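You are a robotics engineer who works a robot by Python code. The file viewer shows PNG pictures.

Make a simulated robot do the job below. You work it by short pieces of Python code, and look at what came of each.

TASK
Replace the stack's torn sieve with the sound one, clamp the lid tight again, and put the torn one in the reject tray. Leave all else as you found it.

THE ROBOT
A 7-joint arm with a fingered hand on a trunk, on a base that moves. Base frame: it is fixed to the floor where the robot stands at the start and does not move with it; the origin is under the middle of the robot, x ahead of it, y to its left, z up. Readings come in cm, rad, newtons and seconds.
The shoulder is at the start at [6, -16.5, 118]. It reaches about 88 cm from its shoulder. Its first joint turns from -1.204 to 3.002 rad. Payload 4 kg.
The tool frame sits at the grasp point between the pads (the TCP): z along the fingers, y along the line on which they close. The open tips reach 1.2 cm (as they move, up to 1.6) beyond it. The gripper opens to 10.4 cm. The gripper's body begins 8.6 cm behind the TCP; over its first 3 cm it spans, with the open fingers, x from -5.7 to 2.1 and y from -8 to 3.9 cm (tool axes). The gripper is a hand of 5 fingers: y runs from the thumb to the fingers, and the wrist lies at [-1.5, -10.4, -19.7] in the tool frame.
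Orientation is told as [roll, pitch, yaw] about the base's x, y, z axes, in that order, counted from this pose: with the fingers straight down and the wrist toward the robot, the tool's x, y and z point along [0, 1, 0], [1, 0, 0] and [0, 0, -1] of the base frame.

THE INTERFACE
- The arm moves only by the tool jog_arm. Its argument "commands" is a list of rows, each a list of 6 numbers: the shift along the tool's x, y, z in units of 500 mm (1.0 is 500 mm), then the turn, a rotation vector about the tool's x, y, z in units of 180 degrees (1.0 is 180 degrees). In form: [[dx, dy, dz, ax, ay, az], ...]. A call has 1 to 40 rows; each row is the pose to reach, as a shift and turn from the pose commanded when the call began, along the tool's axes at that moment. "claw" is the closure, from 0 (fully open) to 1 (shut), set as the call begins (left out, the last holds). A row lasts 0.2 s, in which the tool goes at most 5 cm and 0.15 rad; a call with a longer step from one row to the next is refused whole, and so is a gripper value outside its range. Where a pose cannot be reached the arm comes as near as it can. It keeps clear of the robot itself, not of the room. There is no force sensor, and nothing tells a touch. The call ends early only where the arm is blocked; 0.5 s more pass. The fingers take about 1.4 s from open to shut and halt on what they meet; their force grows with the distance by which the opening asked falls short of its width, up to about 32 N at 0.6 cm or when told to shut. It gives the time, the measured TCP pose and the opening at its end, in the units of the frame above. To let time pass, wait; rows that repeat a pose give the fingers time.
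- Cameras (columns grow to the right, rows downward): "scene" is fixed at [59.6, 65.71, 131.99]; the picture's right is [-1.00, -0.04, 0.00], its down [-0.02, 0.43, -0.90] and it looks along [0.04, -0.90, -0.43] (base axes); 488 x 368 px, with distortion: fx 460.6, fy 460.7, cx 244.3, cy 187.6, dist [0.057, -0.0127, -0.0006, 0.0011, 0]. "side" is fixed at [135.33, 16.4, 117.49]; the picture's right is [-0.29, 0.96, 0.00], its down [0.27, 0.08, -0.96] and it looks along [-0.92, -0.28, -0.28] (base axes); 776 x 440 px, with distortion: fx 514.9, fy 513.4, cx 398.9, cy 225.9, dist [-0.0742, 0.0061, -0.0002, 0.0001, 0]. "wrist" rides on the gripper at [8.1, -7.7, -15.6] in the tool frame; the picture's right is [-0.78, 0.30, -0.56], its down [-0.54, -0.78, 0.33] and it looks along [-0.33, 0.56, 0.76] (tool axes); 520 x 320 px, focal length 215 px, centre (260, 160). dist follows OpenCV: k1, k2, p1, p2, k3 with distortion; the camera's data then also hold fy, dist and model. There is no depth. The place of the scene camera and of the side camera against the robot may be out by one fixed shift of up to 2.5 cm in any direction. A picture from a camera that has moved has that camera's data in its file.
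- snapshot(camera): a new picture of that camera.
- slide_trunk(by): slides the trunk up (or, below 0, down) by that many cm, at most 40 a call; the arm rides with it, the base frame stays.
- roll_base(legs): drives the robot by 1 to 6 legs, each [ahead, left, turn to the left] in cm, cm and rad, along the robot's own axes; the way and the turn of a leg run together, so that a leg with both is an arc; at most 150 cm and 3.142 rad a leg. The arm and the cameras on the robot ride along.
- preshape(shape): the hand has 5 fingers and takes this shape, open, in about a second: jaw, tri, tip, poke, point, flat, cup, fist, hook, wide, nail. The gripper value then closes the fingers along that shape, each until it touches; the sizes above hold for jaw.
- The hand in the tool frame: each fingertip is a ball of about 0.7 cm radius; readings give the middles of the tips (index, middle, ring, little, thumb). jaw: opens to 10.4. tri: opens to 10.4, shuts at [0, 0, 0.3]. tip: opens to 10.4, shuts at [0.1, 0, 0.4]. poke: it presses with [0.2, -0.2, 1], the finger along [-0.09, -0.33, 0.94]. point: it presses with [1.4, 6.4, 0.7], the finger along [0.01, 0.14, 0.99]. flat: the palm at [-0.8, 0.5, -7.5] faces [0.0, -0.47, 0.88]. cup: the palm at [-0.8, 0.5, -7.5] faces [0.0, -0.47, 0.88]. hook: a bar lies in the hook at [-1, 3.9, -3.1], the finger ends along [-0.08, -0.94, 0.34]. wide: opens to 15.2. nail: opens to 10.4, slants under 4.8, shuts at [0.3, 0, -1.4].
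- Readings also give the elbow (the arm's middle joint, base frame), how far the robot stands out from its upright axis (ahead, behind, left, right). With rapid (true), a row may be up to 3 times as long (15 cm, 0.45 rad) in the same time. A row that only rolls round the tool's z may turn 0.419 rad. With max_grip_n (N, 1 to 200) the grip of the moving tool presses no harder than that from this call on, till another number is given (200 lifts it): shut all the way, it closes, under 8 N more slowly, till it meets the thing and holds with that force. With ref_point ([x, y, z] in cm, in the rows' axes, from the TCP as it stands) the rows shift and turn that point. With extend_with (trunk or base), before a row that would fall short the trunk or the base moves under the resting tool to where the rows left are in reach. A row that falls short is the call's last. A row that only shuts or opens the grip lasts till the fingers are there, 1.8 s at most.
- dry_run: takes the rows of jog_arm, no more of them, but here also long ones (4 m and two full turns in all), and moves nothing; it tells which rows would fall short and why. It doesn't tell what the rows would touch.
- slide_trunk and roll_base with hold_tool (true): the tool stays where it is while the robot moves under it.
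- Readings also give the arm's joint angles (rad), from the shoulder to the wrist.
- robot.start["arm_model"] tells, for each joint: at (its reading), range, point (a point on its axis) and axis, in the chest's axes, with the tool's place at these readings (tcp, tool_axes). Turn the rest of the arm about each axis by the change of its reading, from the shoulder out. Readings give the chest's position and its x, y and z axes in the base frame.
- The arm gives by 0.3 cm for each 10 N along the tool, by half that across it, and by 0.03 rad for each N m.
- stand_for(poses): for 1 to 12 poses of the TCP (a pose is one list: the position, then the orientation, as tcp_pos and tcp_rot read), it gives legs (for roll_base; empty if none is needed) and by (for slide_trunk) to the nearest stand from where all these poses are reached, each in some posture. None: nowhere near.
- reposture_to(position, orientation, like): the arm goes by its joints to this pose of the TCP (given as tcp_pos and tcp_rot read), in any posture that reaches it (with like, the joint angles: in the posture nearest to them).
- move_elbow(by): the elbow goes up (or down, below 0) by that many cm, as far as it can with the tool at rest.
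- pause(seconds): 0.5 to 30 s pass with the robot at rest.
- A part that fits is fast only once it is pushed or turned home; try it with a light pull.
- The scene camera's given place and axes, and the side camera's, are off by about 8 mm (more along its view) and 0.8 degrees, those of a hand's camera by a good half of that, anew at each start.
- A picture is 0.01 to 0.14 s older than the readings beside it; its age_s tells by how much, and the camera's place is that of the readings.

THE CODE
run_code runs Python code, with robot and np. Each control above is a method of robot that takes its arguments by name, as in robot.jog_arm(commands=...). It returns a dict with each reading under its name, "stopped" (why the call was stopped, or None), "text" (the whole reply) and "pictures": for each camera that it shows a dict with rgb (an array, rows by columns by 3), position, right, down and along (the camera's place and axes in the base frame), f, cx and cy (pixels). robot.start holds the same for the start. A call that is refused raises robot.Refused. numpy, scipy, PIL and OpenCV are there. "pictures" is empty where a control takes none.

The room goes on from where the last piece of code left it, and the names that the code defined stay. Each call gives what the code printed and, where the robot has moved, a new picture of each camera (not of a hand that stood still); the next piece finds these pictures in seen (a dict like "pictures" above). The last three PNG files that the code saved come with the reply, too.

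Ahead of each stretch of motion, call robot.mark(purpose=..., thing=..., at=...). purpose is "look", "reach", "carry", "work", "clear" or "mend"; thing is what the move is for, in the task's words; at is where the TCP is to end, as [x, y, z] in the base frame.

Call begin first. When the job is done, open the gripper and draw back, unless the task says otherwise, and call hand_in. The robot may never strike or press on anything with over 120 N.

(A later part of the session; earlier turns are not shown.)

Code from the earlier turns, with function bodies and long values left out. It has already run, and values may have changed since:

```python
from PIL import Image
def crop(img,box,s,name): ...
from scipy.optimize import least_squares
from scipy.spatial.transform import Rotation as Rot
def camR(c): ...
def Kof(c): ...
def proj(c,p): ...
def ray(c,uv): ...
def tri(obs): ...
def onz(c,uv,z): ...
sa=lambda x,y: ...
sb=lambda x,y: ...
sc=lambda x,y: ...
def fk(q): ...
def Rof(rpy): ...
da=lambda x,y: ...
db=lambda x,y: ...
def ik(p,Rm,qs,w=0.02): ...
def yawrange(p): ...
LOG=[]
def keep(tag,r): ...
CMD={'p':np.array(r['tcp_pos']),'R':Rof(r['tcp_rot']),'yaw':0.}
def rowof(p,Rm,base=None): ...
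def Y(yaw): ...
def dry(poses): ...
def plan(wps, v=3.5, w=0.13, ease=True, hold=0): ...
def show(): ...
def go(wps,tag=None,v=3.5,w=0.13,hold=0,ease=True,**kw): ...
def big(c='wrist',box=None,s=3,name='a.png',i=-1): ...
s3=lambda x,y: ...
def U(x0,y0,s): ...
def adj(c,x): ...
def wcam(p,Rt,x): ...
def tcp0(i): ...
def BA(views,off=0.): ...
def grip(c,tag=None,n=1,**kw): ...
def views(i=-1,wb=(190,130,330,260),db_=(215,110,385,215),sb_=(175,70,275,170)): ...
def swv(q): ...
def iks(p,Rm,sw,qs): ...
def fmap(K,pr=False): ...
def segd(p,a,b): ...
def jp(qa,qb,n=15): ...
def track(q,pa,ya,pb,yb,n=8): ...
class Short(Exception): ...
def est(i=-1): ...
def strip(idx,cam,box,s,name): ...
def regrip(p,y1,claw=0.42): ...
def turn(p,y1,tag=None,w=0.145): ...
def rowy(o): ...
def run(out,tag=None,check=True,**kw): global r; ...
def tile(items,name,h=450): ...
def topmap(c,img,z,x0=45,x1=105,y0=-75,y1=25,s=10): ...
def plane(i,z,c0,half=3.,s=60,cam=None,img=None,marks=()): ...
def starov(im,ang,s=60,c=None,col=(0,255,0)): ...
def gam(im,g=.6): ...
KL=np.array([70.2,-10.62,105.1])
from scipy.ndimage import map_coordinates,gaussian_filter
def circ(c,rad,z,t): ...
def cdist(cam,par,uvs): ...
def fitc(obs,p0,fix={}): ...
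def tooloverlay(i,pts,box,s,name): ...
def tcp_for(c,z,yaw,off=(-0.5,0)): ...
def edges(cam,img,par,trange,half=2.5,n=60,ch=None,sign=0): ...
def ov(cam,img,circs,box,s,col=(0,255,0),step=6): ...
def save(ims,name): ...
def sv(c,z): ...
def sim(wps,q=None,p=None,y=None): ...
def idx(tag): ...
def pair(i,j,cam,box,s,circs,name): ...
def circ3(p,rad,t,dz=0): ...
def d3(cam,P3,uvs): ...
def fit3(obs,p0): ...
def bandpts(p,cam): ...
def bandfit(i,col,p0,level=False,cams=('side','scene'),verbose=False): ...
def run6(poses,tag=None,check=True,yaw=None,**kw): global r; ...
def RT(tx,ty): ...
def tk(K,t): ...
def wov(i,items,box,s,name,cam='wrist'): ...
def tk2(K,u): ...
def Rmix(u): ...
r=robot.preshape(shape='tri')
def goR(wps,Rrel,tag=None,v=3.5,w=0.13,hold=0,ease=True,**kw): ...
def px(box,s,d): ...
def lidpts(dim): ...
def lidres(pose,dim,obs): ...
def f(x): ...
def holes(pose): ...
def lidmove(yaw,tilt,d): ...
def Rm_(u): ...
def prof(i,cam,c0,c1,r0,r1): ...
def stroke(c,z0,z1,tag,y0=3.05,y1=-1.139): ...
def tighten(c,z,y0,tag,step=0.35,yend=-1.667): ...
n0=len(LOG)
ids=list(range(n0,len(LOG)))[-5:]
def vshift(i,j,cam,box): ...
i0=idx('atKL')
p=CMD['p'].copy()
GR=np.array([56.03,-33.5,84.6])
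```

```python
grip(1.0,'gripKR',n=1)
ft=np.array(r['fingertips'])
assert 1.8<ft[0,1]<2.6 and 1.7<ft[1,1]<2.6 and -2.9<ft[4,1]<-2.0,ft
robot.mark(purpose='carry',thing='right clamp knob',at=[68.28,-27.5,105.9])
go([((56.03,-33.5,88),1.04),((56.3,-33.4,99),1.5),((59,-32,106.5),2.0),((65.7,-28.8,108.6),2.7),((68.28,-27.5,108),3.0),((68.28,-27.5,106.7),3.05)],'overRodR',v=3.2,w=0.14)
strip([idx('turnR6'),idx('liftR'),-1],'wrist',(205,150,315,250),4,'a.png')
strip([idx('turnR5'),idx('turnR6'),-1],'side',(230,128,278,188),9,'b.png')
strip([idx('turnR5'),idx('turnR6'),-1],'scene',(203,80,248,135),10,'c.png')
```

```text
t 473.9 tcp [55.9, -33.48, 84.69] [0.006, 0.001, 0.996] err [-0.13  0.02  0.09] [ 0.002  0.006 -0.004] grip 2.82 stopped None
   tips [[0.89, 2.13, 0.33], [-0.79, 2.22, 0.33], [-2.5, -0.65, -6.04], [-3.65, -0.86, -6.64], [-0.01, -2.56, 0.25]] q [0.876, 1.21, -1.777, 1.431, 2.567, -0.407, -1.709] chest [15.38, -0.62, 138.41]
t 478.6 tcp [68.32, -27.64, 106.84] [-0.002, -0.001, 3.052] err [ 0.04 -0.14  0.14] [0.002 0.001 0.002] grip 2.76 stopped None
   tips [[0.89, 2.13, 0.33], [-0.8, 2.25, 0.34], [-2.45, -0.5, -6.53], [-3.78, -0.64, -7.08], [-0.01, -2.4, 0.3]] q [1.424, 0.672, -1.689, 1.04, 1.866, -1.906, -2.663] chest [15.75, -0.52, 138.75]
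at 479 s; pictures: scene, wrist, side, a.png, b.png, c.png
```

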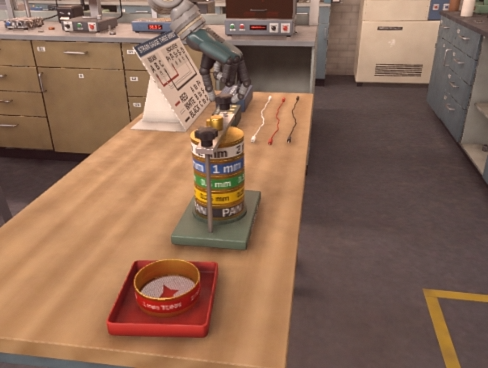

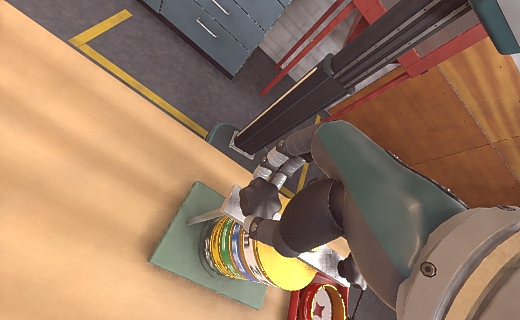

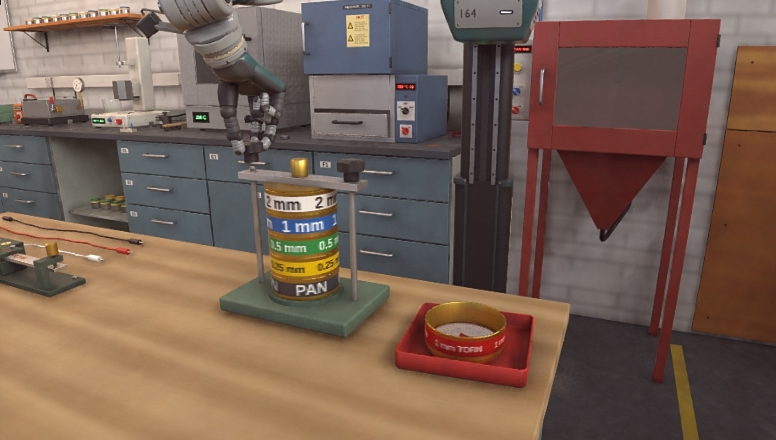

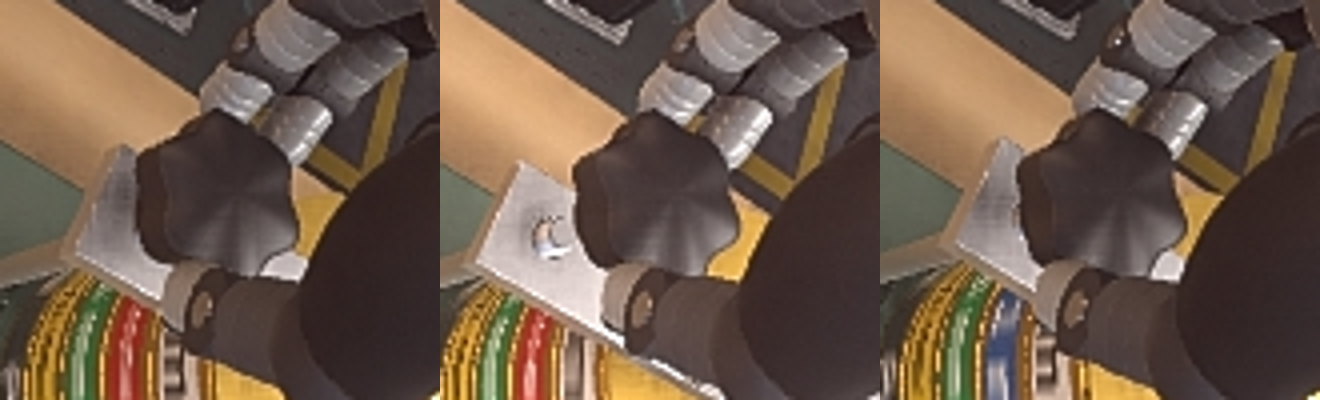

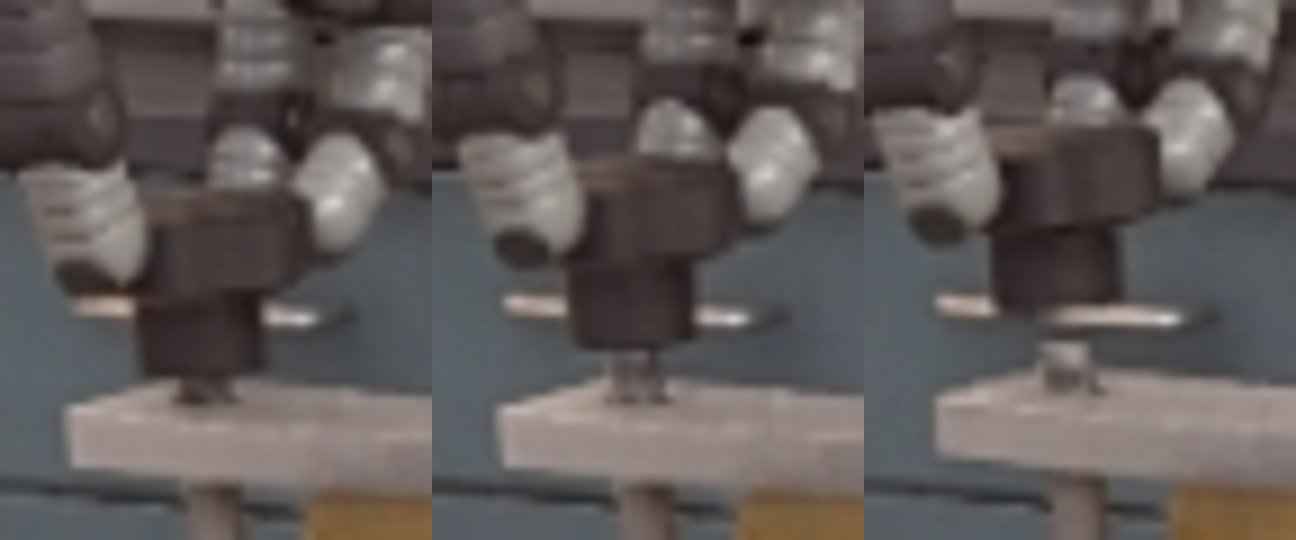

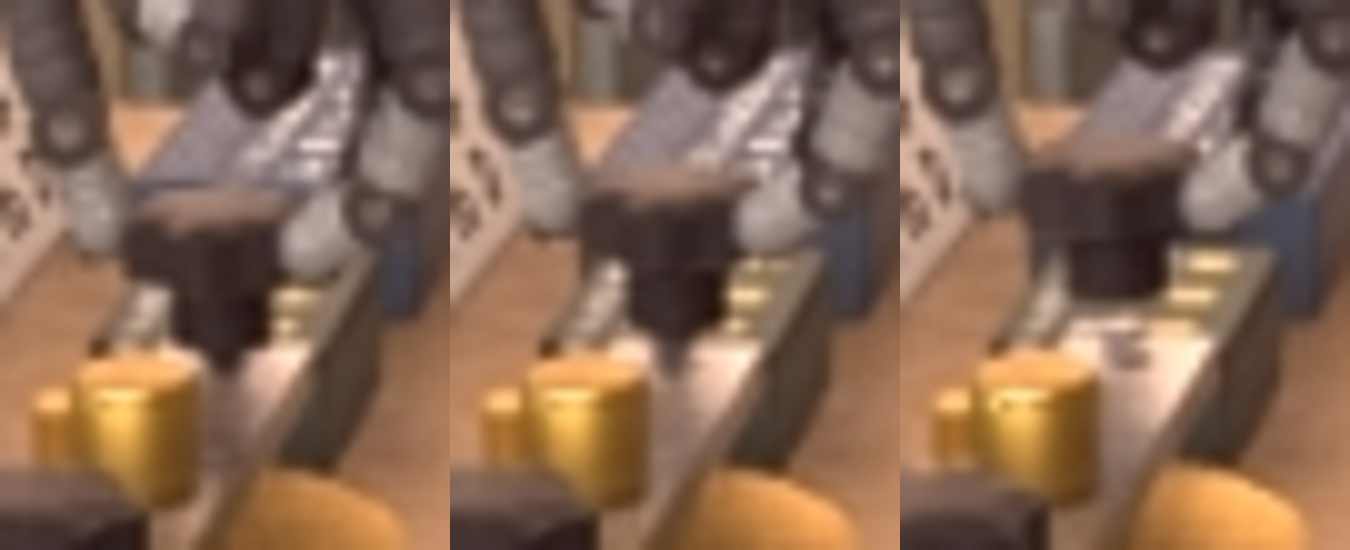

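```python
def zs(ids,cam,box,s,name,g=.6):
    ims=[gam(np.array(Image.fromarray(LOG[i]['pics'][cam]['rgb']).crop(box).resize(((box[2]-box[0])*s,(box[3]-box[1])*s),Image.LANCZOS)),g) for i in ids]
    Image.fromarray(np.concatenate(ims,1)).save(name)
zs([idx('turnR5'),idx('liftR'),-1],'side',(234,124,272,176),13,'a.png')
zs([idx('turnR5'),idx('liftR'),-1],'scene',(209,80,243,122),14,'b.png')
zs([idx('turnR5'),idx('liftR'),-1,idx('overRodL')],'wrist',(230,170,290,228),7,'c.png')
```

```text
at 479 s; pictures: a.png, b.png, c.png
```

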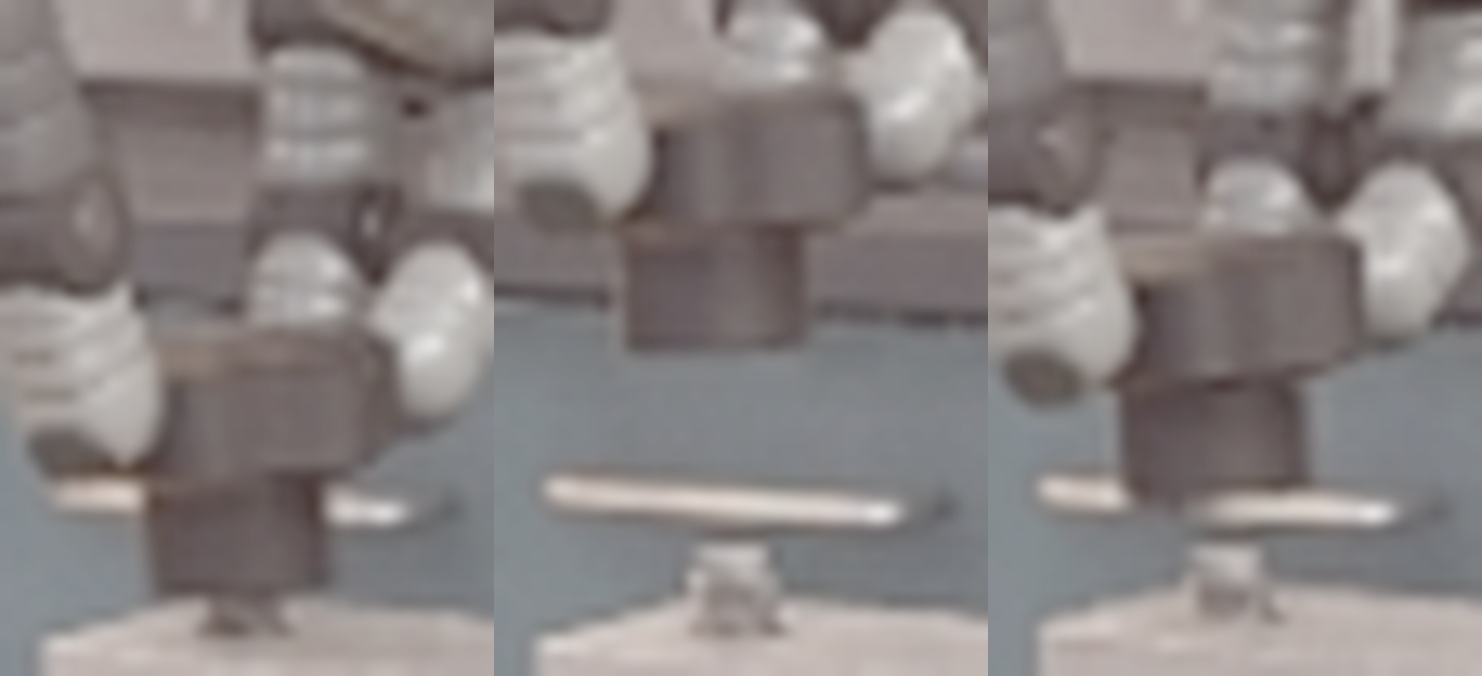

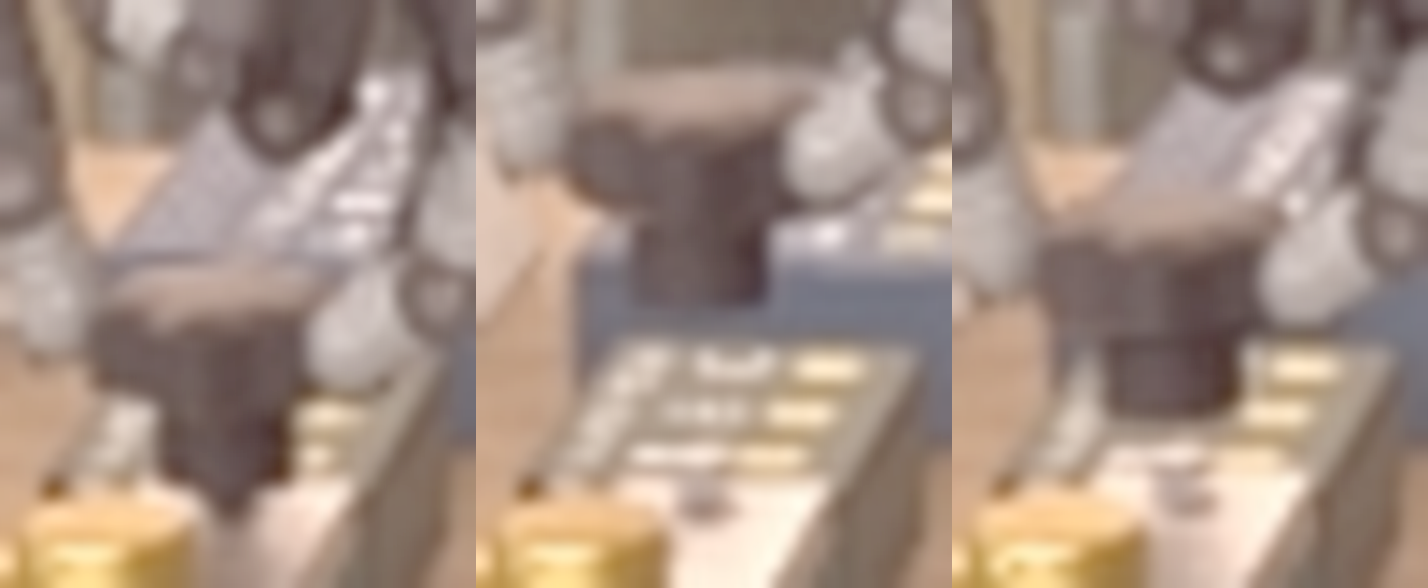

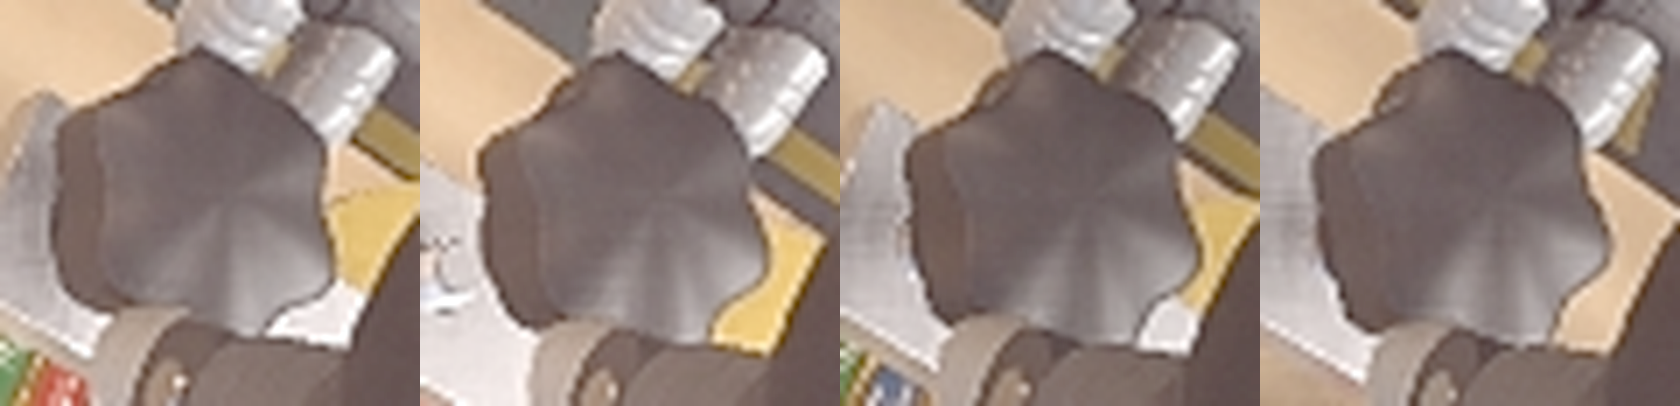

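```python
RrK=Y(3.05).T@RT(-0.05,0)@Y(3.05)
Rk=Y(3.05)@RrK
run6([(np.array([68.28,-27.33,106.6]),RT(-0.035,0)@Y(3.05)),(np.array([68.28,-27.27,106.35]),Rk),(np.array([68.28,-27.27,106.05]),Rk),(np.array([68.28,-27.27,105.8]),Rk)],'onRodR',yaw=3.05)
robot.mark(purpose='work',thing='right clamp knob: screw it on',at=[68.28,-27.5,105.1])
# rotvec rows must stay unwrapped: two halves of the stroke in one flowing plan
out=plan([((68.28,-27.38,105.76),2.0),((68.28,-27.47,105.62),-1.139)],3.5,0.145,True)
for part,tag in ((out[:18],None),(out[18:],'inR1')):
    run6([(o[:3],Y(o[3])@RrK) for o in part],tag,yaw=part[-1][3])
run6([(np.array([68.28,-27.47,106.15]),CMD['R'].copy())],'pullR1')
strip([idx('onRodR'),idx('inR1'),-1],'side',(230,128,278,188),9,'b.png')
strip([idx('onRodR'),idx('inR1'),-1],'wrist',(205,150,315,250),4,'a.png')
```

```text
t 479.7 tcp [68.2, -27.22, 105.94] [0.046, 0.005, 3.052] err [-0.08  0.05  0.14] [ 0.004 -0.001  0.002] grip 2.77 stopped None
   tips [[0.89, 2.13, 0.33], [-0.8, 2.25, 0.34], [-2.45, -0.5, -6.53], [-3.78, -0.64, -7.08], [-0.01, -2.4, 0.3]] q [1.415, 0.653, -1.702, 1.045, 1.838, -1.899, -2.625] chest [15.61, -0.36, 138.69]
t 483.7 tcp [68.31, -27.34, 105.64] [0.053, -0.004, 0.597] err [ 0.03  0.08 -0.06] [ 0.007 -0.005  0.   ] grip 2.5 stopped None
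   tips [[0.86, 2.0, 0.36], [-0.95, 2.11, 0.41], [-2.48, -0.4, -6.54], [-3.78, -0.64, -7.08], [-0.07, -2.36, 0.17]] q [1.391, 1.257, -1.74, 1.751, 1.599, -0.606, -0.155] chest [15.68, -0.49, 138.43]
t 486.8 tcp [68.34, -27.61, 105.64] [0.056, 0.0, -1.139] err [ 0.06 -0.14  0.02] [-0.002 -0.008 -0.   ] grip 2.47 stopped None
   tips [[0.91, 2.07, 0.41], [-0.95, 2.11, 0.41], [-2.48, -0.4, -6.54], [-3.78, -0.64, -7.08], [0.0, -2.29, 0.14]] q [1.306, 0.953, -1.634, 1.883, 0.754, -1.662, 2.154] chest [15.71, -0.49, 138.47]
t 487.1 tcp [68.34, -27.61, 105.69] [0.052, 0.002, -1.139] err [ 0.06 -0.14 -0.46] [-0.001 -0.003 -0.   ] grip 2.46 stopped None
   tips [[0.91, 2.07, 0.41], [-0.95, 2.11, 0.41], [-2.48, -0.4, -6.54], [-3.78, -0.64, -7.08], [0.0, -2.29, 0.14]] q [1.307, 0.955, -1.632, 1.887, 0.759, -1.665, 2.152] chest [15.81, -0.44, 138.42]
at 487 s; pictures: scene, wrist, side, b.png, a.png
```

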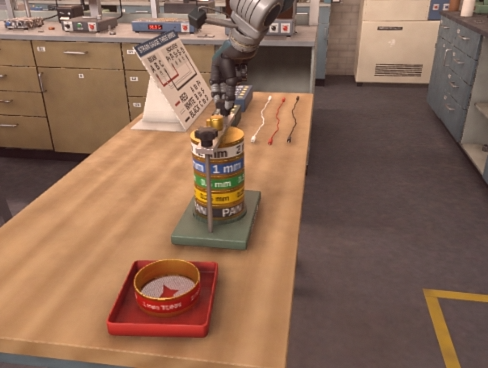

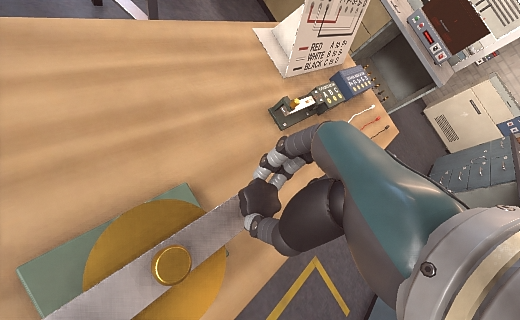

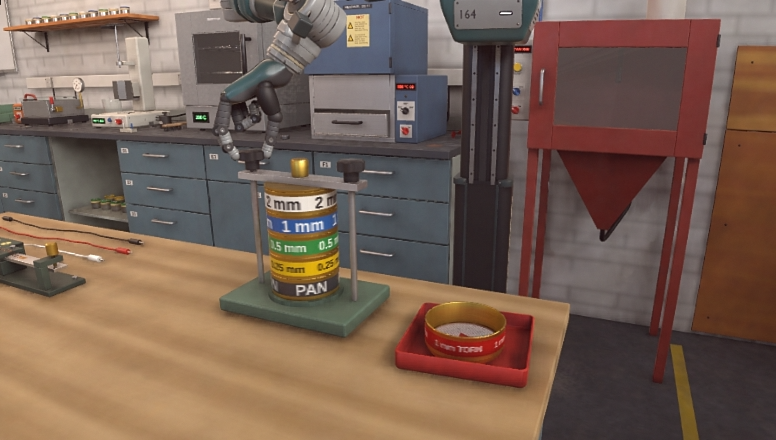

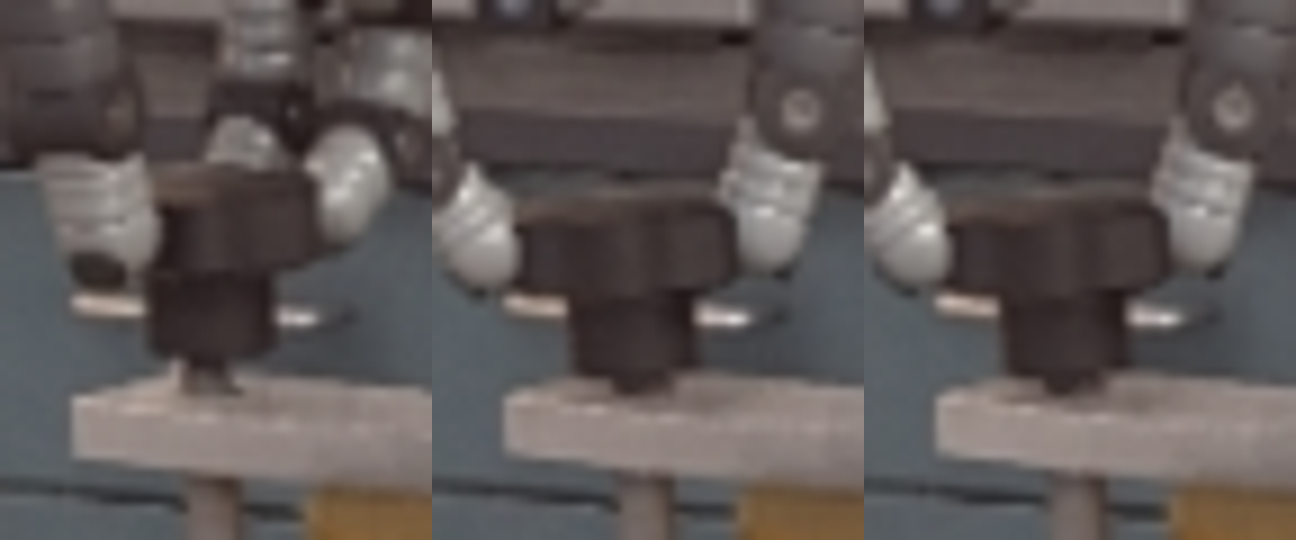

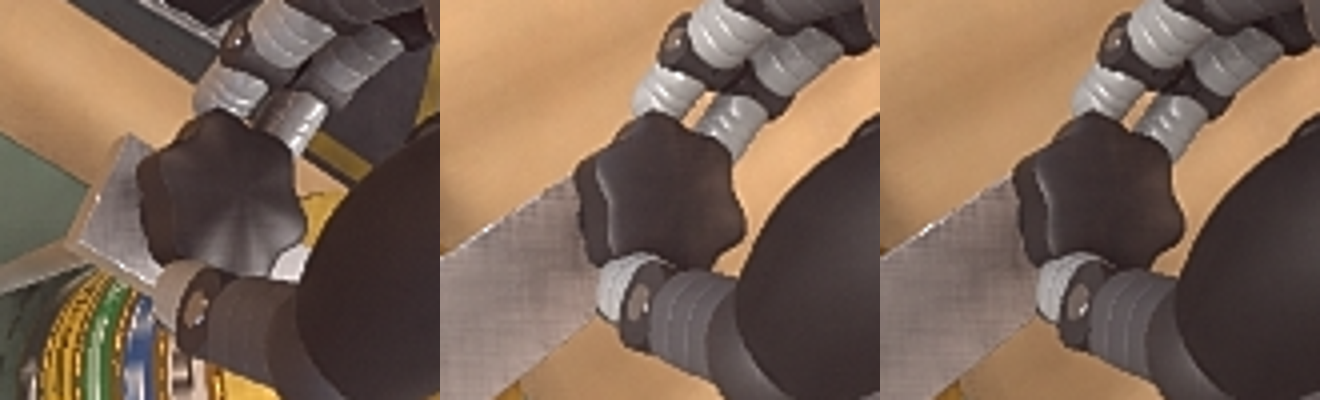

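```python
def run6u(poses,tag=None,yaw=None,**kw):
    global r
    rows=[];prev=np.zeros(3)
    for p,Rm in poses:
        row=np.array(rowof(p,Rm));v=row[3:];n=np.linalg.norm(v)
        if n>1e-6:
            alt=v/n*(n-2)
            if np.linalg.norm(alt-prev)<np.linalg.norm(v-prev): v=alt
        prev=v;rows.append([float(x) for x in np.r_[row[:3],v]])
    d=robot.dry_run(commands=rows)
    if 'every row is in reach' not in d['text']: raise Short('dry: '+d['text'])
    r=robot.jog_arm(commands=rows,**kw)
    CMD.update(p=np.array(poses[-1][0],float),R=poses[-1][1].copy())
    if yaw is not None: CMD['yaw']=yaw
    show()
    if tag: keep(tag,r)
    if r['stopped'] or 'out of reach' in r['text']: raise Short('fell short')
pk=np.array([68.28,-27.48,105.72])
run6([(pk,Y(-1.139)@RrK),(pk,Y(-1.139)@Rot.from_rotvec(Rot.from_matrix(RrK).as_rotvec()*.5).as_matrix()),(pk,Y(-1.139))],claw=0.42,yaw=-1.139)
n=15;sp=np.ones(n);sp[0]=sp[-1]=.3;sp[1]=sp[-2]=.7;u=np.cumsum(sp)/sp.sum()
run([np.r_[pk,-1.139+4.189*x] for x in u]);grip(1.0)
ft=np.array(r['fingertips']);assert 1.7<ft[0,1]<2.7 and 1.7<ft[1,1]<2.7 and -3.0<ft[4,1]<-2.0,ft
CR=(68.28,-27.48)
turn((CR[0],CR[1],105.59),-1.139,'inR2')
z=105.6
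for k in (3,4,5):
    stroke(CR,z,z-0.133,'inR%d'%k);z-=0.133
    if abs(r['tcp_rot'][2]+1.139)>0.02: print('resists');break
strip([idx('gripR'),idx('inR2'),idx('inR3'),idx('inR4'),-1],'side',(232,138,272,188),7,'b.png')
for k in [idx('inR1'),idx('inR2'),idx('inR3'),idx('inR4'),len(LOG)-1]:
    print(LOG[k]['tag'].ljust(8),'right end',vshift(i0,k,'side',(235,172,246,183)).round(2))
```

```text
t 488.2 tcp [68.2, -27.39, 105.64] [0.002, -0.001, -1.141] err [-0.08  0.09 -0.08] [-0.    -0.002 -0.002] grip 5.17 stopped None
   tips [[0.91, 3.59, 0.36], [-0.9, 3.53, 0.39], [-2.47, -0.58, -6.16], [-3.68, -0.7, -6.85], [-0.05, -3.42, 0.24]] q [1.311, 0.927, -1.632, 1.852, 0.784, -1.7, 2.122] chest [15.68, -0.34, 138.57]
t 491.9 tcp [68.36, -27.46, 105.77] [-0.003, -0.003, 3.054] err [0.08 0.02 0.05] [0.003 0.003 0.004] grip 6.0 stopped None
   tips [[0.86, 3.76, 0.44], [-0.84, 3.83, 0.37], [-2.51, -0.71, -5.64], [-3.56, -0.92, -6.17], [-0.01, -3.9, 0.32]] q [1.452, 0.661, -1.782, 1.031, 1.918, -1.861, -2.684] chest [15.72, -0.43, 138.67]
t 493.4 tcp [68.4, -27.46, 105.72] [-0.001, -0.003, 3.051] err [0.12 0.02 0.  ] [0.001 0.003 0.001] grip 3.39 stopped None
   tips [[0.77, 2.27, 0.4], [-0.9, 2.28, 0.38], [-2.44, -0.75, -5.75], [-3.62, -0.74, -6.27], [0.03, -2.49, 0.29]] q [1.45, 0.658, -1.782, 1.025, 1.918, -1.861, -2.684] chest [15.74, -0.45, 138.67]
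t 500.0 tcp [68.42, -27.41, 105.67] [0.002, -0.004, -1.139] err [0.14 0.07 0.08] [-0.003 -0.003  0.   ] grip 2.63 stopped None
   tips [[0.78, 2.16, 0.34], [-0.83, 2.13, 0.31], [-2.54, -0.38, -6.5], [-3.67, -0.54, -7.09], [-0.06, -2.33, 0.3]] q [1.405, 0.918, -1.749, 1.85, 0.831, -1.658, 2.155] chest [15.62, -0.39, 138.35]
t 505.1 tcp [68.2, -27.38, 105.69] [-0.006, -0.006, 3.047] err [-0.08  0.1   0.09] [ 0.007  0.005 -0.003] grip 5.92 stopped None
   tips [[0.93, 3.69, 0.45], [-0.77, 3.66, 0.43], [-2.43, -0.64, -5.47], [-3.65, -0.75, -6.16], [-0.04, -3.85, 0.28]] q [1.454, 0.656, -1.792, 1.023, 1.93, -1.855, -2.686] chest [15.7, -0.45, 138.66]
t 506.6 tcp [68.29, -27.35, 105.64] [-0.002, -0.003, 3.043] err [0.01 0.13 0.04] [ 0.002  0.003 -0.007] grip 3.38 stopped None
   tips [[0.86, 2.32, 0.37], [-0.88, 2.22, 0.37], [-2.58, -0.69, -5.73], [-3.63, -0.81, -6.37], [-0.02, -2.48, 0.3]] q [1.454, 0.654, -1.794, 1.021, 1.929, -1.854, -2.683] chest [15.72, -0.48, 138.66]
t 513.2 tcp [68.18, -27.54, 105.65] [0.002, -0.001, -1.138] err [-0.1  -0.06  0.18] [-0.    -0.002  0.001] grip 2.63 stopped None
   tips [[0.85, 2.25, 0.33], [-0.88, 2.22, 0.37], [-2.49, -0.34, -6.57], [-3.62, -0.66, -7.11], [-0.04, -2.48, 0.22]] q [1.388, 0.918, -1.738, 1.847, 0.817, -1.655, 2.155] chest [15.67, -0.41, 138.64]
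t 518.4 tcp [68.42, -27.42, 105.6] [-0.006, -0.004, 3.049] err [0.14 0.06 0.13] [ 0.006  0.003 -0.001] grip 6.06 stopped None
   tips [[0.82, 3.72, 0.35], [-0.88, 3.85, 0.39], [-2.51, -0.7, -5.49], [-3.6, -0.84, -6.21], [-0.03, -3.85, 0.24]] q [1.464, 0.654, -1.819, 1.025, 1.944, -1.841, -2.691] chest [15.78, -0.47, 138.54]
t 520.3 tcp [68.44, -27.42, 105.57] [-0.004, -0.002, 3.047] err [0.16 0.06 0.1 ] [ 0.004  0.002 -0.003] grip 3.09 stopped None
   tips [[0.86, 2.17, 0.41], [-0.72, 2.18, 0.26], [-2.52, -0.63, -5.97], [-3.58, -0.83, -6.7], [-0.01, -2.44, 0.21]] q [1.464, 0.654, -1.82, 1.025, 1.944, -1.84, -2.688] chest [15.8, -0.48, 138.54]
t 526.9 tcp [68.2, -27.47, 105.48] [0.003, 0.001, -1.141] err [-0.08  0.01  0.15] [ 0.002 -0.002 -0.002] grip 2.64 stopped None
   tips [[0.83, 2.15, 0.38], [-0.84, 2.12, 0.41], [-2.49, -0.36, -6.55], [-3.69, -0.59, -7.2], [0.13, -2.41, 0.21]] q [1.408, 0.918, -1.766, 1.847, 0.831, -1.642, 2.169] chest [15.64, -0.44, 138.75]
t 532.1 tcp [68.34, -27.43, 105.31] [-0.001, -0.002, 3.05] err [ 0.06  0.05 -0.02] [ 0.001  0.002 -0.   ] grip 6.03 stopped None
   tips [[0.9, 3.69, 0.41], [-0.87, 3.65, 0.44], [-2.55, -0.74, -5.51], [-3.67, -0.91, -6.24], [-0.02, -3.76, 0.3]] q [1.463, 0.648, -1.834, 1.012, 1.95, -1.833, -2.698] chest [15.75, -0.41, 138.84]
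t 533.6 tcp [68.39, -27.58, 105.35] [0.0, -0.003, 3.047] err [ 0.11 -0.1   0.02] [ 0.     0.003 -0.003] grip 3.25 stopped None
   tips [[0.87, 2.18, 0.38], [-0.85, 2.32, 0.43], [-2.52, -0.75, -5.65], [-3.57, -0.82, -6.36], [-0.02, -2.52, 0.18]] q [1.463, 0.646, -1.834, 1.011, 1.95, -1.833, -2.697] chest [15.76, -0.45, 138.83]
t 540.1 tcp [68.38, -27.58, 105.3] [0.005, -0.001, -1.138] err [ 0.1 -0.1  0.1] [ 0.001 -0.005  0.001] grip 2.51 stopped None
   tips [[0.87, 2.18, 0.38], [-0.8, 2.19, 0.38], [-2.58, -0.41, -6.58], [-3.68, -0.52, -7.16], [0.0, -2.39, 0.33]] q [1.415, 0.918, -1.787, 1.845, 0.829, -1.625, 2.178] chest [15.77, -0.42, 138.86]
inR1     right end [ 0.   -0.88]
inR2     right end [-0.01 -0.87]
inR3     right end [-0.04 -0.88]
inR4     right end [-0.09 -0.85]
inR5     right end [ 0.08 -0.03]
at 541 s; pictures: scene, wrist, side, b.png
```

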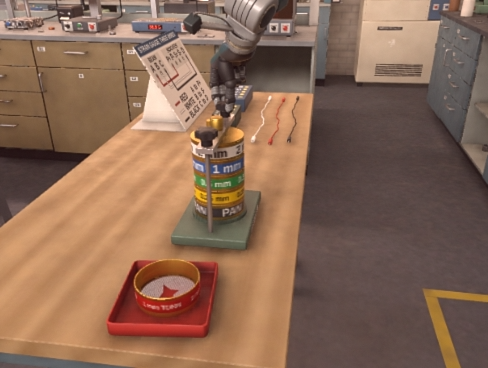

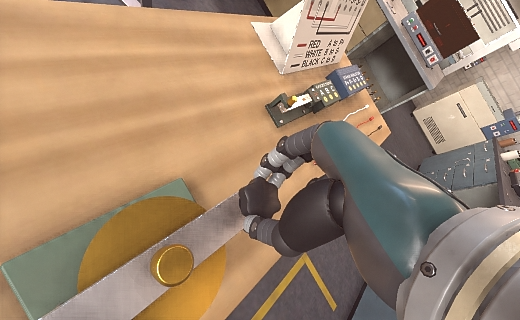

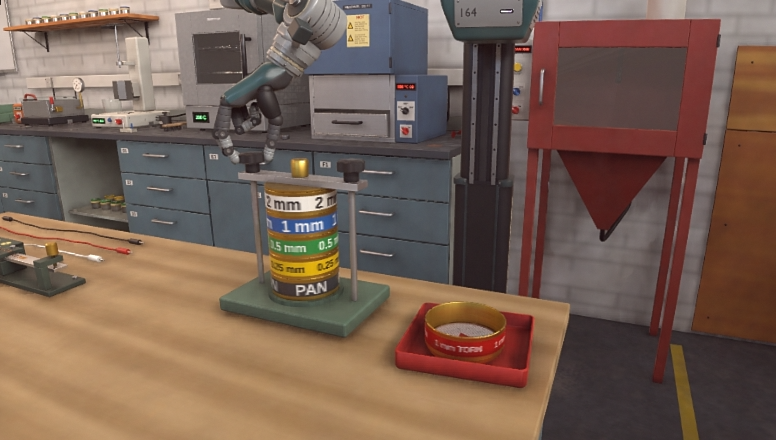

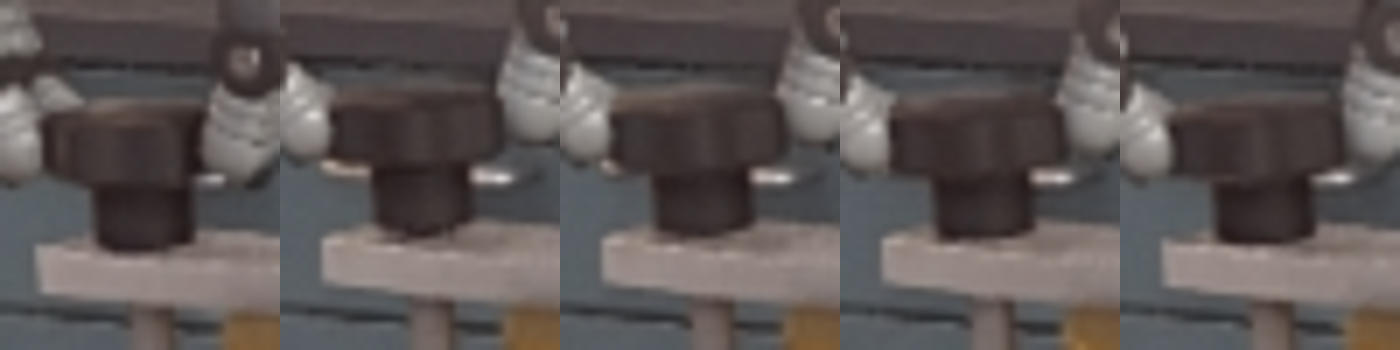

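```python
n1=len(LOG)
regrip(np.array([CR[0],CR[1],105.2]),3.05);keep('tR0',r)
res=tighten(CR,105.2,3.05,'tR',step=0.7,yend=-1.139)
ids=list(range(n1,len(LOG)))[-5:]
strip(ids,'side',(232,138,272,188),7,'b.png')
strip(ids,'wrist',(215,160,305,245),3.3,'a.png')
strip([idx('start'),-1],'side',(230,145,375,305),4,'c.png')
for k in [idx('start')]+list(range(n1,len(LOG))):
    print(LOG[k]['tag'].ljust(8),'right end',vshift(i0,k,'side',(235,172,246,183)).round(2),'left end',vshift(i0,k,'side',(340,184,364,194)).round(2),'white',vshift(i0,k,'side',(272,194,330,214)).round(2),'green',vshift(i0,k,'side',(275,238,335,256)).round(2),'pan',vshift(i0,k,'side',(285,280,335,300)).round(2),'plate',vshift(i0,k,'side',(335,310,392,338)).round(2))
```

```text
t 545.8 tcp [68.16, -27.51, 105.24] [0.0, -0.003, 3.047] err [-0.12 -0.03  0.04] [ 0.     0.003 -0.003] grip 6.12 stopped None
   tips [[0.86, 3.76, 0.42], [-0.88, 3.69, 0.43], [-2.44, -0.63, -5.54], [-3.59, -0.84, -6.26], [-0.02, -3.78, 0.32]] q [1.452, 0.651, -1.812, 1.012, 1.936, -1.84, -2.693] chest [15.72, -0.37, 138.68]
t 547.3 tcp [68.12, -27.49, 105.25] [0.0, -0.005, 3.052] err [-0.16 -0.01  0.05] [0.    0.005 0.002] grip 3.15 stopped None
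   tips [[0.87, 2.14, 0.34], [-0.95, 2.21, 0.43], [-2.61, -0.62, -5.65], [-3.67, -0.86, -6.35], [-0.05, -2.64, 0.33]] q [1.45, 0.648, -1.812, 1.012, 1.932, -1.843, -2.695] chest [15.68, -0.4, 138.68]
t 549.3 tcp [68.14, -27.5, 105.24] [-0.001, -0.002, 2.352] err [-0.14 -0.02  0.06] [0.002 0.001 0.002] grip 2.48 stopped None
   tips [[0.98, 2.07, 0.48], [-0.95, 2.21, 0.43], [-2.46, -0.46, -6.49], [-3.71, -0.64, -7.09], [-0.13, -2.55, 0.28]] q [1.412, 0.794, -1.724, 1.051, 2.155, -1.634, -2.155] chest [15.65, -0.51, 138.39]
t 551.5 tcp [68.35, -27.44, 105.17] [-0.001, -0.002, 1.65] err [0.07 0.04 0.01] [ 0.002 -0.001 -0.   ] grip 2.54 stopped None
   tips [[0.79, 2.21, 0.42], [-1.0, 2.17, 0.45], [-2.48, -0.42, -6.42], [-3.71, -0.64, -7.09], [0.12, -2.48, 0.29]] q [1.377, 1.014, -1.696, 1.3, 2.229, -1.194, -1.592] chest [15.7, -0.36, 138.77]
t 553.4 tcp [68.31, -27.4, 105.17] [0.007, -0.003, 0.954] err [0.03 0.08 0.04] [0.007 0.004 0.004] grip 2.54 stopped None
   tips [[0.68, 2.23, 0.39], [-1.0, 2.17, 0.45], [-2.48, -0.42, -6.42], [-3.71, -0.64, -7.09], [-0.05, -2.52, 0.29]] q [1.457, 1.197, -1.824, 1.623, 1.991, -0.693, -0.805] chest [15.57, -0.53, 138.41]
t 555.2 tcp [68.23, -27.33, 105.21] [0.001, -0.006, 0.253] err [-0.05  0.15  0.1 ] [ 0.002 -0.006  0.003] grip 2.51 stopped None
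   tips [[0.66, 2.1, 0.43], [-0.93, 2.22, 0.43], [-2.48, -0.42, -6.42], [-3.71, -0.64, -7.09], [-0.18, -2.38, 0.33]] q [1.524, 1.246, -1.936, 1.892, 0.977, -0.627, 0.71] chest [15.6, -0.33, 138.49]
t 557.1 tcp [68.28, -27.41, 105.07] [0.009, -0.006, -0.446] err [ 0.    0.07 -0.02] [ 0.006 -0.009  0.004] grip 2.51 stopped None
   tips [[0.66, 2.1, 0.43], [-0.93, 2.22, 0.43], [-2.48, -0.42, -6.42], [-3.71, -0.64, -7.09], [-0.18, -2.38, 0.33]] q [1.429, 1.126, -1.833, 1.979, 0.651, -1.168, 1.607] chest [15.68, -0.42, 138.55]
t 558.9 tcp [68.5, -27.48, 105.23] [0.009, -0.002, -1.138] err [0.22 0.   0.16] [ 0.002 -0.009  0.001] grip 2.5 stopped None
   tips [[0.66, 2.1, 0.43], [-0.81, 2.27, 0.47], [-2.48, -0.42, -6.42], [-3.71, -0.64, -7.09], [-0.22, -2.49, 0.26]] q [1.398, 0.92, -1.765, 1.847, 0.817, -1.634, 2.173] chest [15.84, -0.4, 138.73]
start    right end [-0.69  0.2 ] left end [-0.48  0.06] white [-0.37  0.15] green [-2.12  0.59] pan [0.47 0.1 ] plate [-0.02  0.06]
tR0      right end [ 0.03 -0.4 ] left end [-0.38  0.45] white [-0.31  0.09] green [-0.31  0.  ] pan [-0.26 -0.  ] plate [-0.06  0.06]
tR1      right end [ 0.03 -0.24] left end [-0.17  0.39] white [-0.34  0.09] green [-0.33  0.  ] pan [-0.27  0.  ] plate [-0.15  0.04]
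tR2      right end [0.   0.05] left end [-0.27  0.36] white [-0.32  0.09] green [-0.33  0.01] pan [-0.27  0.  ] plate [-0.11  0.05]
tR3      right end [ 0.04 -0.01] left end [-0.22  0.32] white [-0.3  0.1] green [-0.32  0.  ] pan [-0.27 -0.  ] plate [-0.19  0.02]
tR4      right end [ 0.04 -0.11] left end [-0.28  0.42] white [-0.31  0.1 ] green [-0.33  0.01] pan [-0.27 -0.  ] plate [-0.08  0.08]
tR5      right end [ 0.   -0.02] left end [-0.43  0.38] white [-0.29  0.11] green [-0.32  0.01] pan [-0.27  0.  ] plate [-0.03  0.04]
tR6      right end [0.15 0.17] left end [-0.36  0.36] white [-0.29  0.13] green [-0.32  0.02] pan [-0.27  0.  ] plate [-0.06 -0.07]
at 559 s; pictures: scene, wrist, side, b.png, a.png, c.png
```

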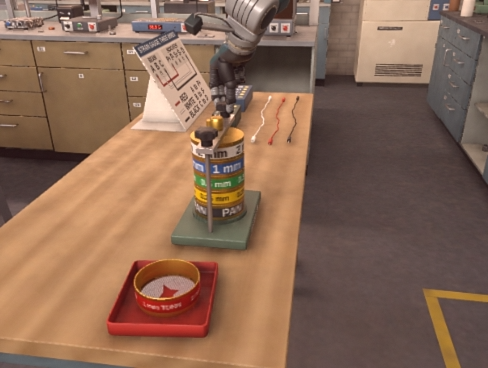

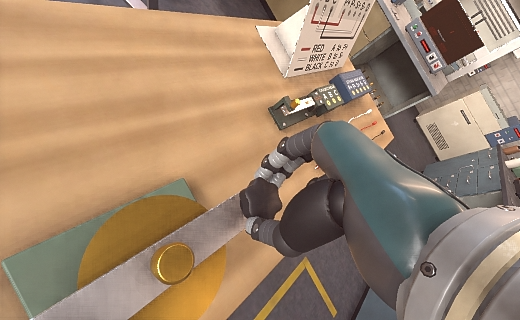

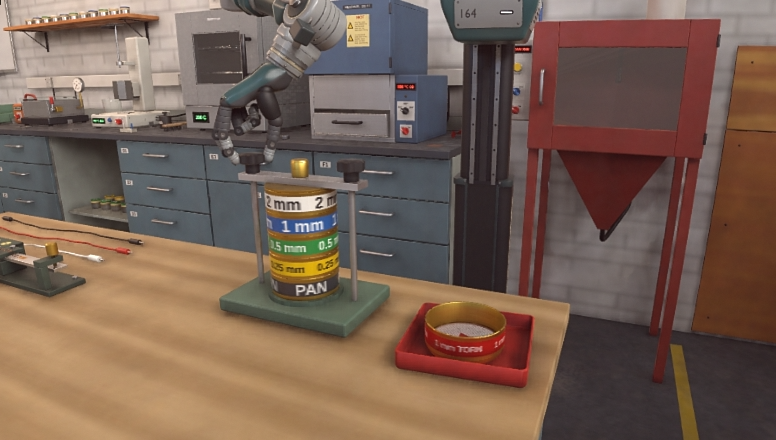

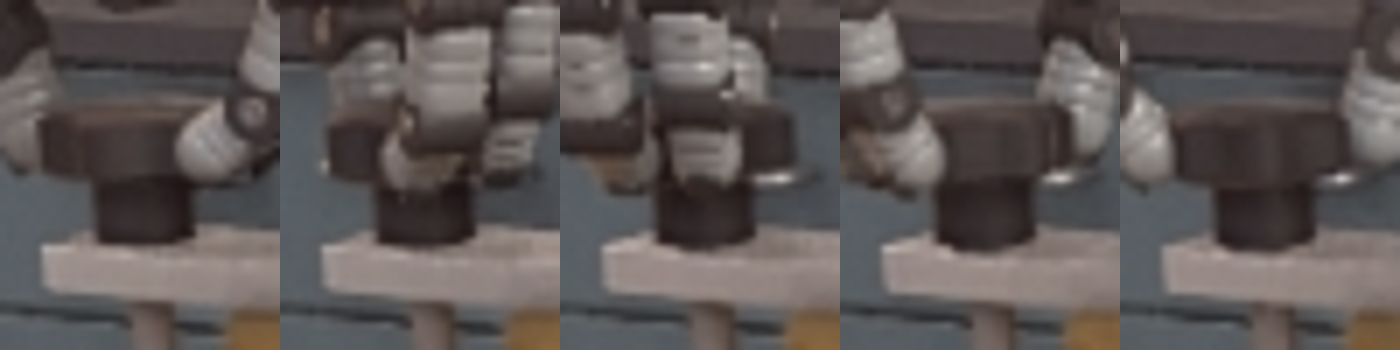

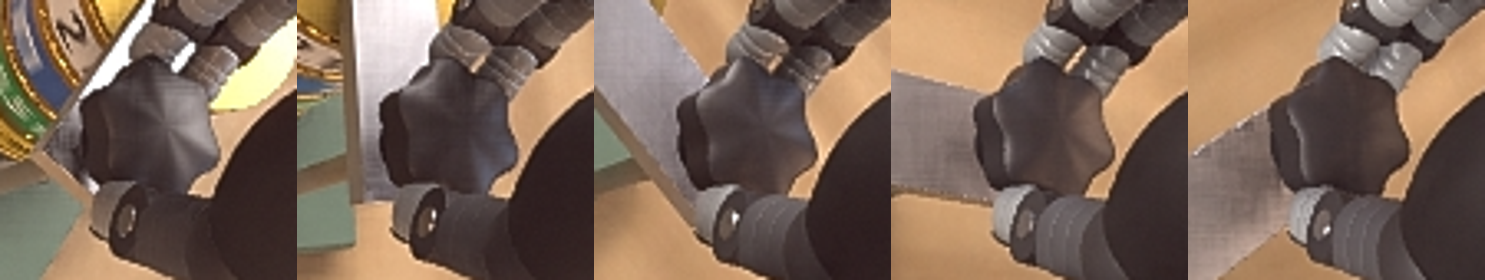

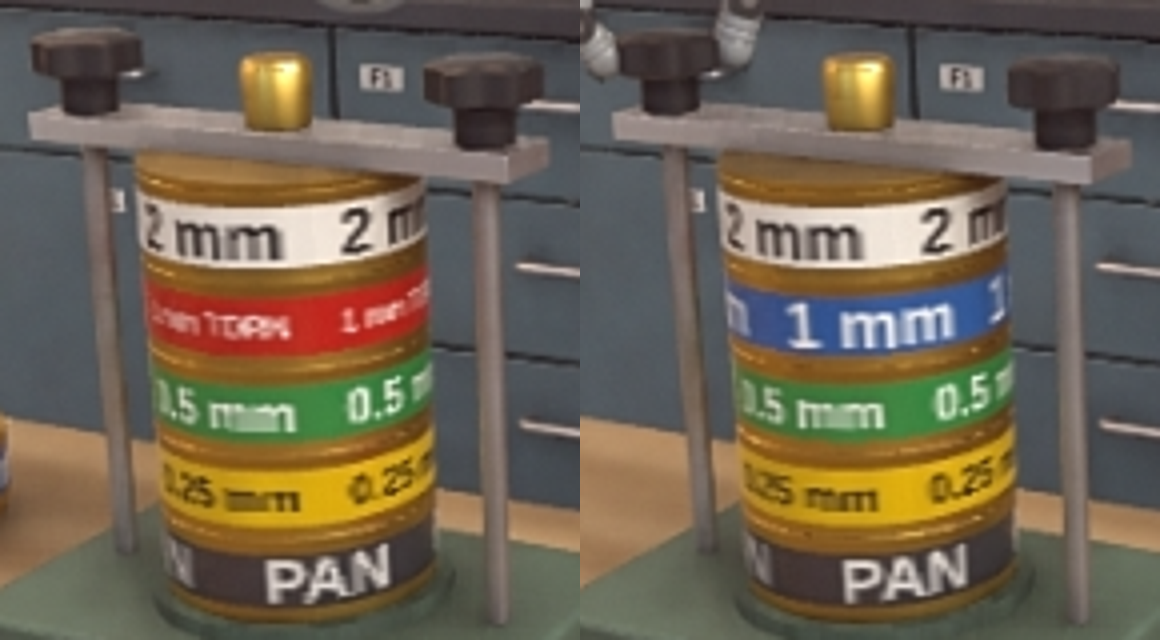

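```python
def rep(ids):
    for k in ids:
        print(LOG[k]['tag'].ljust(8),'right end',vshift(i0,k,'side',(235,172,246,183)).round(2),'left end',vshift(i0,k,'side',(340,184,364,194)).round(2),'white',vshift(i0,k,'side',(272,194,330,214)).round(2),'green',vshift(i0,k,'side',(275,238,335,256)).round(2),'pan',vshift(i0,k,'side',(285,280,335,300)).round(2),'plate',vshift(i0,k,'side',(335,310,392,338)).round(2))
n2=len(LOG)
res=tighten(CR,105.07,-1.139,'uR',step=0.27)
if not res:
    regrip(np.array([CR[0],CR[1],105.05]),0.427);keep('vR0',r)
    res=tighten(CR,105.05,0.427,'vR',step=0.35,yend=-0.62)
ids=list(range(n2,len(LOG)))
rep(ids)
strip(ids[-6:],'wrist',(215,160,305,245),2.8,'a.png')
strip([idx('start'),-1],'side',(230,145,375,215),5,'c.png')
```

```text
t 560.2 tcp [68.38, -27.51, 105.09] [-0.001, -0.001, -1.407] err [ 0.1  -0.03  0.03] [-0.001  0.001  0.002] grip 2.41 stopped None
   tips [[0.98, 2.06, 0.39], [-0.81, 2.27, 0.47], [-2.48, -0.42, -6.42], [-3.71, -0.64, -7.09], [-0.22, -2.49, 0.26]] q [1.368, 0.845, -1.707, 1.744, 0.922, -1.777, 2.353] chest [15.84, -0.41, 138.72]
t 561.5 tcp [68.25, -27.5, 105.15] [-0.001, 0.0, -1.667] err [-0.03 -0.02  0.1 ] [0.    0.001 0.   ] grip 2.42 stopped None
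   tips [[0.98, 2.06, 0.39], [-0.81, 2.27, 0.47], [-2.48, -0.42, -6.42], [-3.71, -0.64, -7.09], [-0.05, -2.35, 0.36]] q [1.34, 0.782, -1.66, 1.63, 1.021, -1.873, 2.531] chest [15.71, -0.4, 138.95]
t 565.3 tcp [68.27, -27.43, 105.18] [-0.002, 0.001, 0.428] err [-0.01  0.05  0.13] [-0.002  0.     0.001] grip 6.11 stopped None
   tips [[0.88, 3.67, 0.43], [-0.83, 3.65, 0.35], [-2.52, -0.74, -5.49], [-3.65, -0.83, -6.16], [0.0, -3.78, 0.32]] q [1.546, 1.241, -1.963, 1.833, 1.22, -0.548, 0.346] chest [15.66, -0.41, 138.59]
t 567.2 tcp [68.22, -27.4, 105.15] [0.0, 0.001, 0.425] err [-0.06  0.08  0.1 ] [-0.     0.001 -0.002] grip 2.82 stopped None
   tips [[0.9, 2.24, 0.43], [-0.78, 2.24, 0.4], [-2.52, -0.73, -6.01], [-3.68, -0.8, -6.63], [0.02, -2.42, 0.33]] q [1.545, 1.241, -1.962, 1.833, 1.218, -0.548, 0.349] chest [15.63, -0.38, 138.59]
t 568.7 tcp [68.28, -27.39, 105.16] [0.004, -0.004, 0.075] err [0.   0.09 0.12] [ 0.004 -0.004 -0.002] grip 2.79 stopped None
   tips [[1.02, 2.18, 0.37], [-1.04, 2.18, 0.34], [-2.55, -0.45, -6.59], [-3.7, -0.5, -7.0], [0.02, -2.42, 0.33]] q [1.52, 1.227, -1.937, 1.929, 0.815, -0.738, 1.011] chest [15.42, -0.32, 138.59]
t 570.1 tcp [68.3, -27.4, 105.15] [-0.001, -0.003, -0.271] err [0.02 0.08 0.12] [-0.002 -0.003  0.002] grip 2.59 stopped None
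   tips [[0.82, 2.2, 0.44], [-0.74, 2.37, 0.39], [-2.55, -0.45, -6.59], [-3.7, -0.5, -7.0], [0.02, -2.42, 0.33]] q [1.457, 1.164, -1.866, 1.976, 0.67, -1.03, 1.433] chest [15.66, -0.39, 138.52]
t 571.7 tcp [68.31, -27.42, 105.16] [0.003, -0.001, -0.619] err [0.03 0.06 0.14] [ 0.002 -0.003  0.001] grip 2.56 stopped None
   tips [[0.82, 2.2, 0.44], [-0.74, 2.37, 0.39], [-2.55, -0.45, -6.59], [-3.7, -0.5, -7.0], [0.02, -2.42, 0.33]] q [1.447, 1.07, -1.847, 1.965, 0.679, -1.302, 1.768] chest [15.72, -0.47, 138.46]
uR1      right end [0.09 0.15] left end [-0.38  0.34] white [-0.29  0.13] green [-0.32  0.02] pan [-0.27  0.  ] plate [ 0.06 -0.  ]
uR2      right end [0.12 0.22] left end [-0.36  0.4 ] white [-0.27  0.16] green [-0.3   0.06] pan [-0.27  0.03] plate [-0.11 -0.01]
vR0      right end [0.05 0.11] left end [-0.37  0.35] white [-0.32  0.13] green [-0.36  0.02] pan [-0.3   0.01] plate [-0.09 -0.01]
vR1      right end [0.07 0.19] left end [-0.42  0.36] white [-0.31  0.16] green [-0.34  0.07] pan [-0.3   0.03] plate [-0.2   0.02]
vR2      right end [0.1  0.23] left end [-0.34  0.34] white [-0.32  0.17] green [-0.35  0.07] pan [-0.3   0.03] plate [-0.11  0.06]
vR3      right end [0.11 0.27] left end [-0.51  0.36] white [-0.32  0.17] green [-0.35  0.07] pan [-0.3   0.03] plate [-0.04 -0.06]
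at 572 s; pictures: scene, wrist, side, a.png, c.png
```

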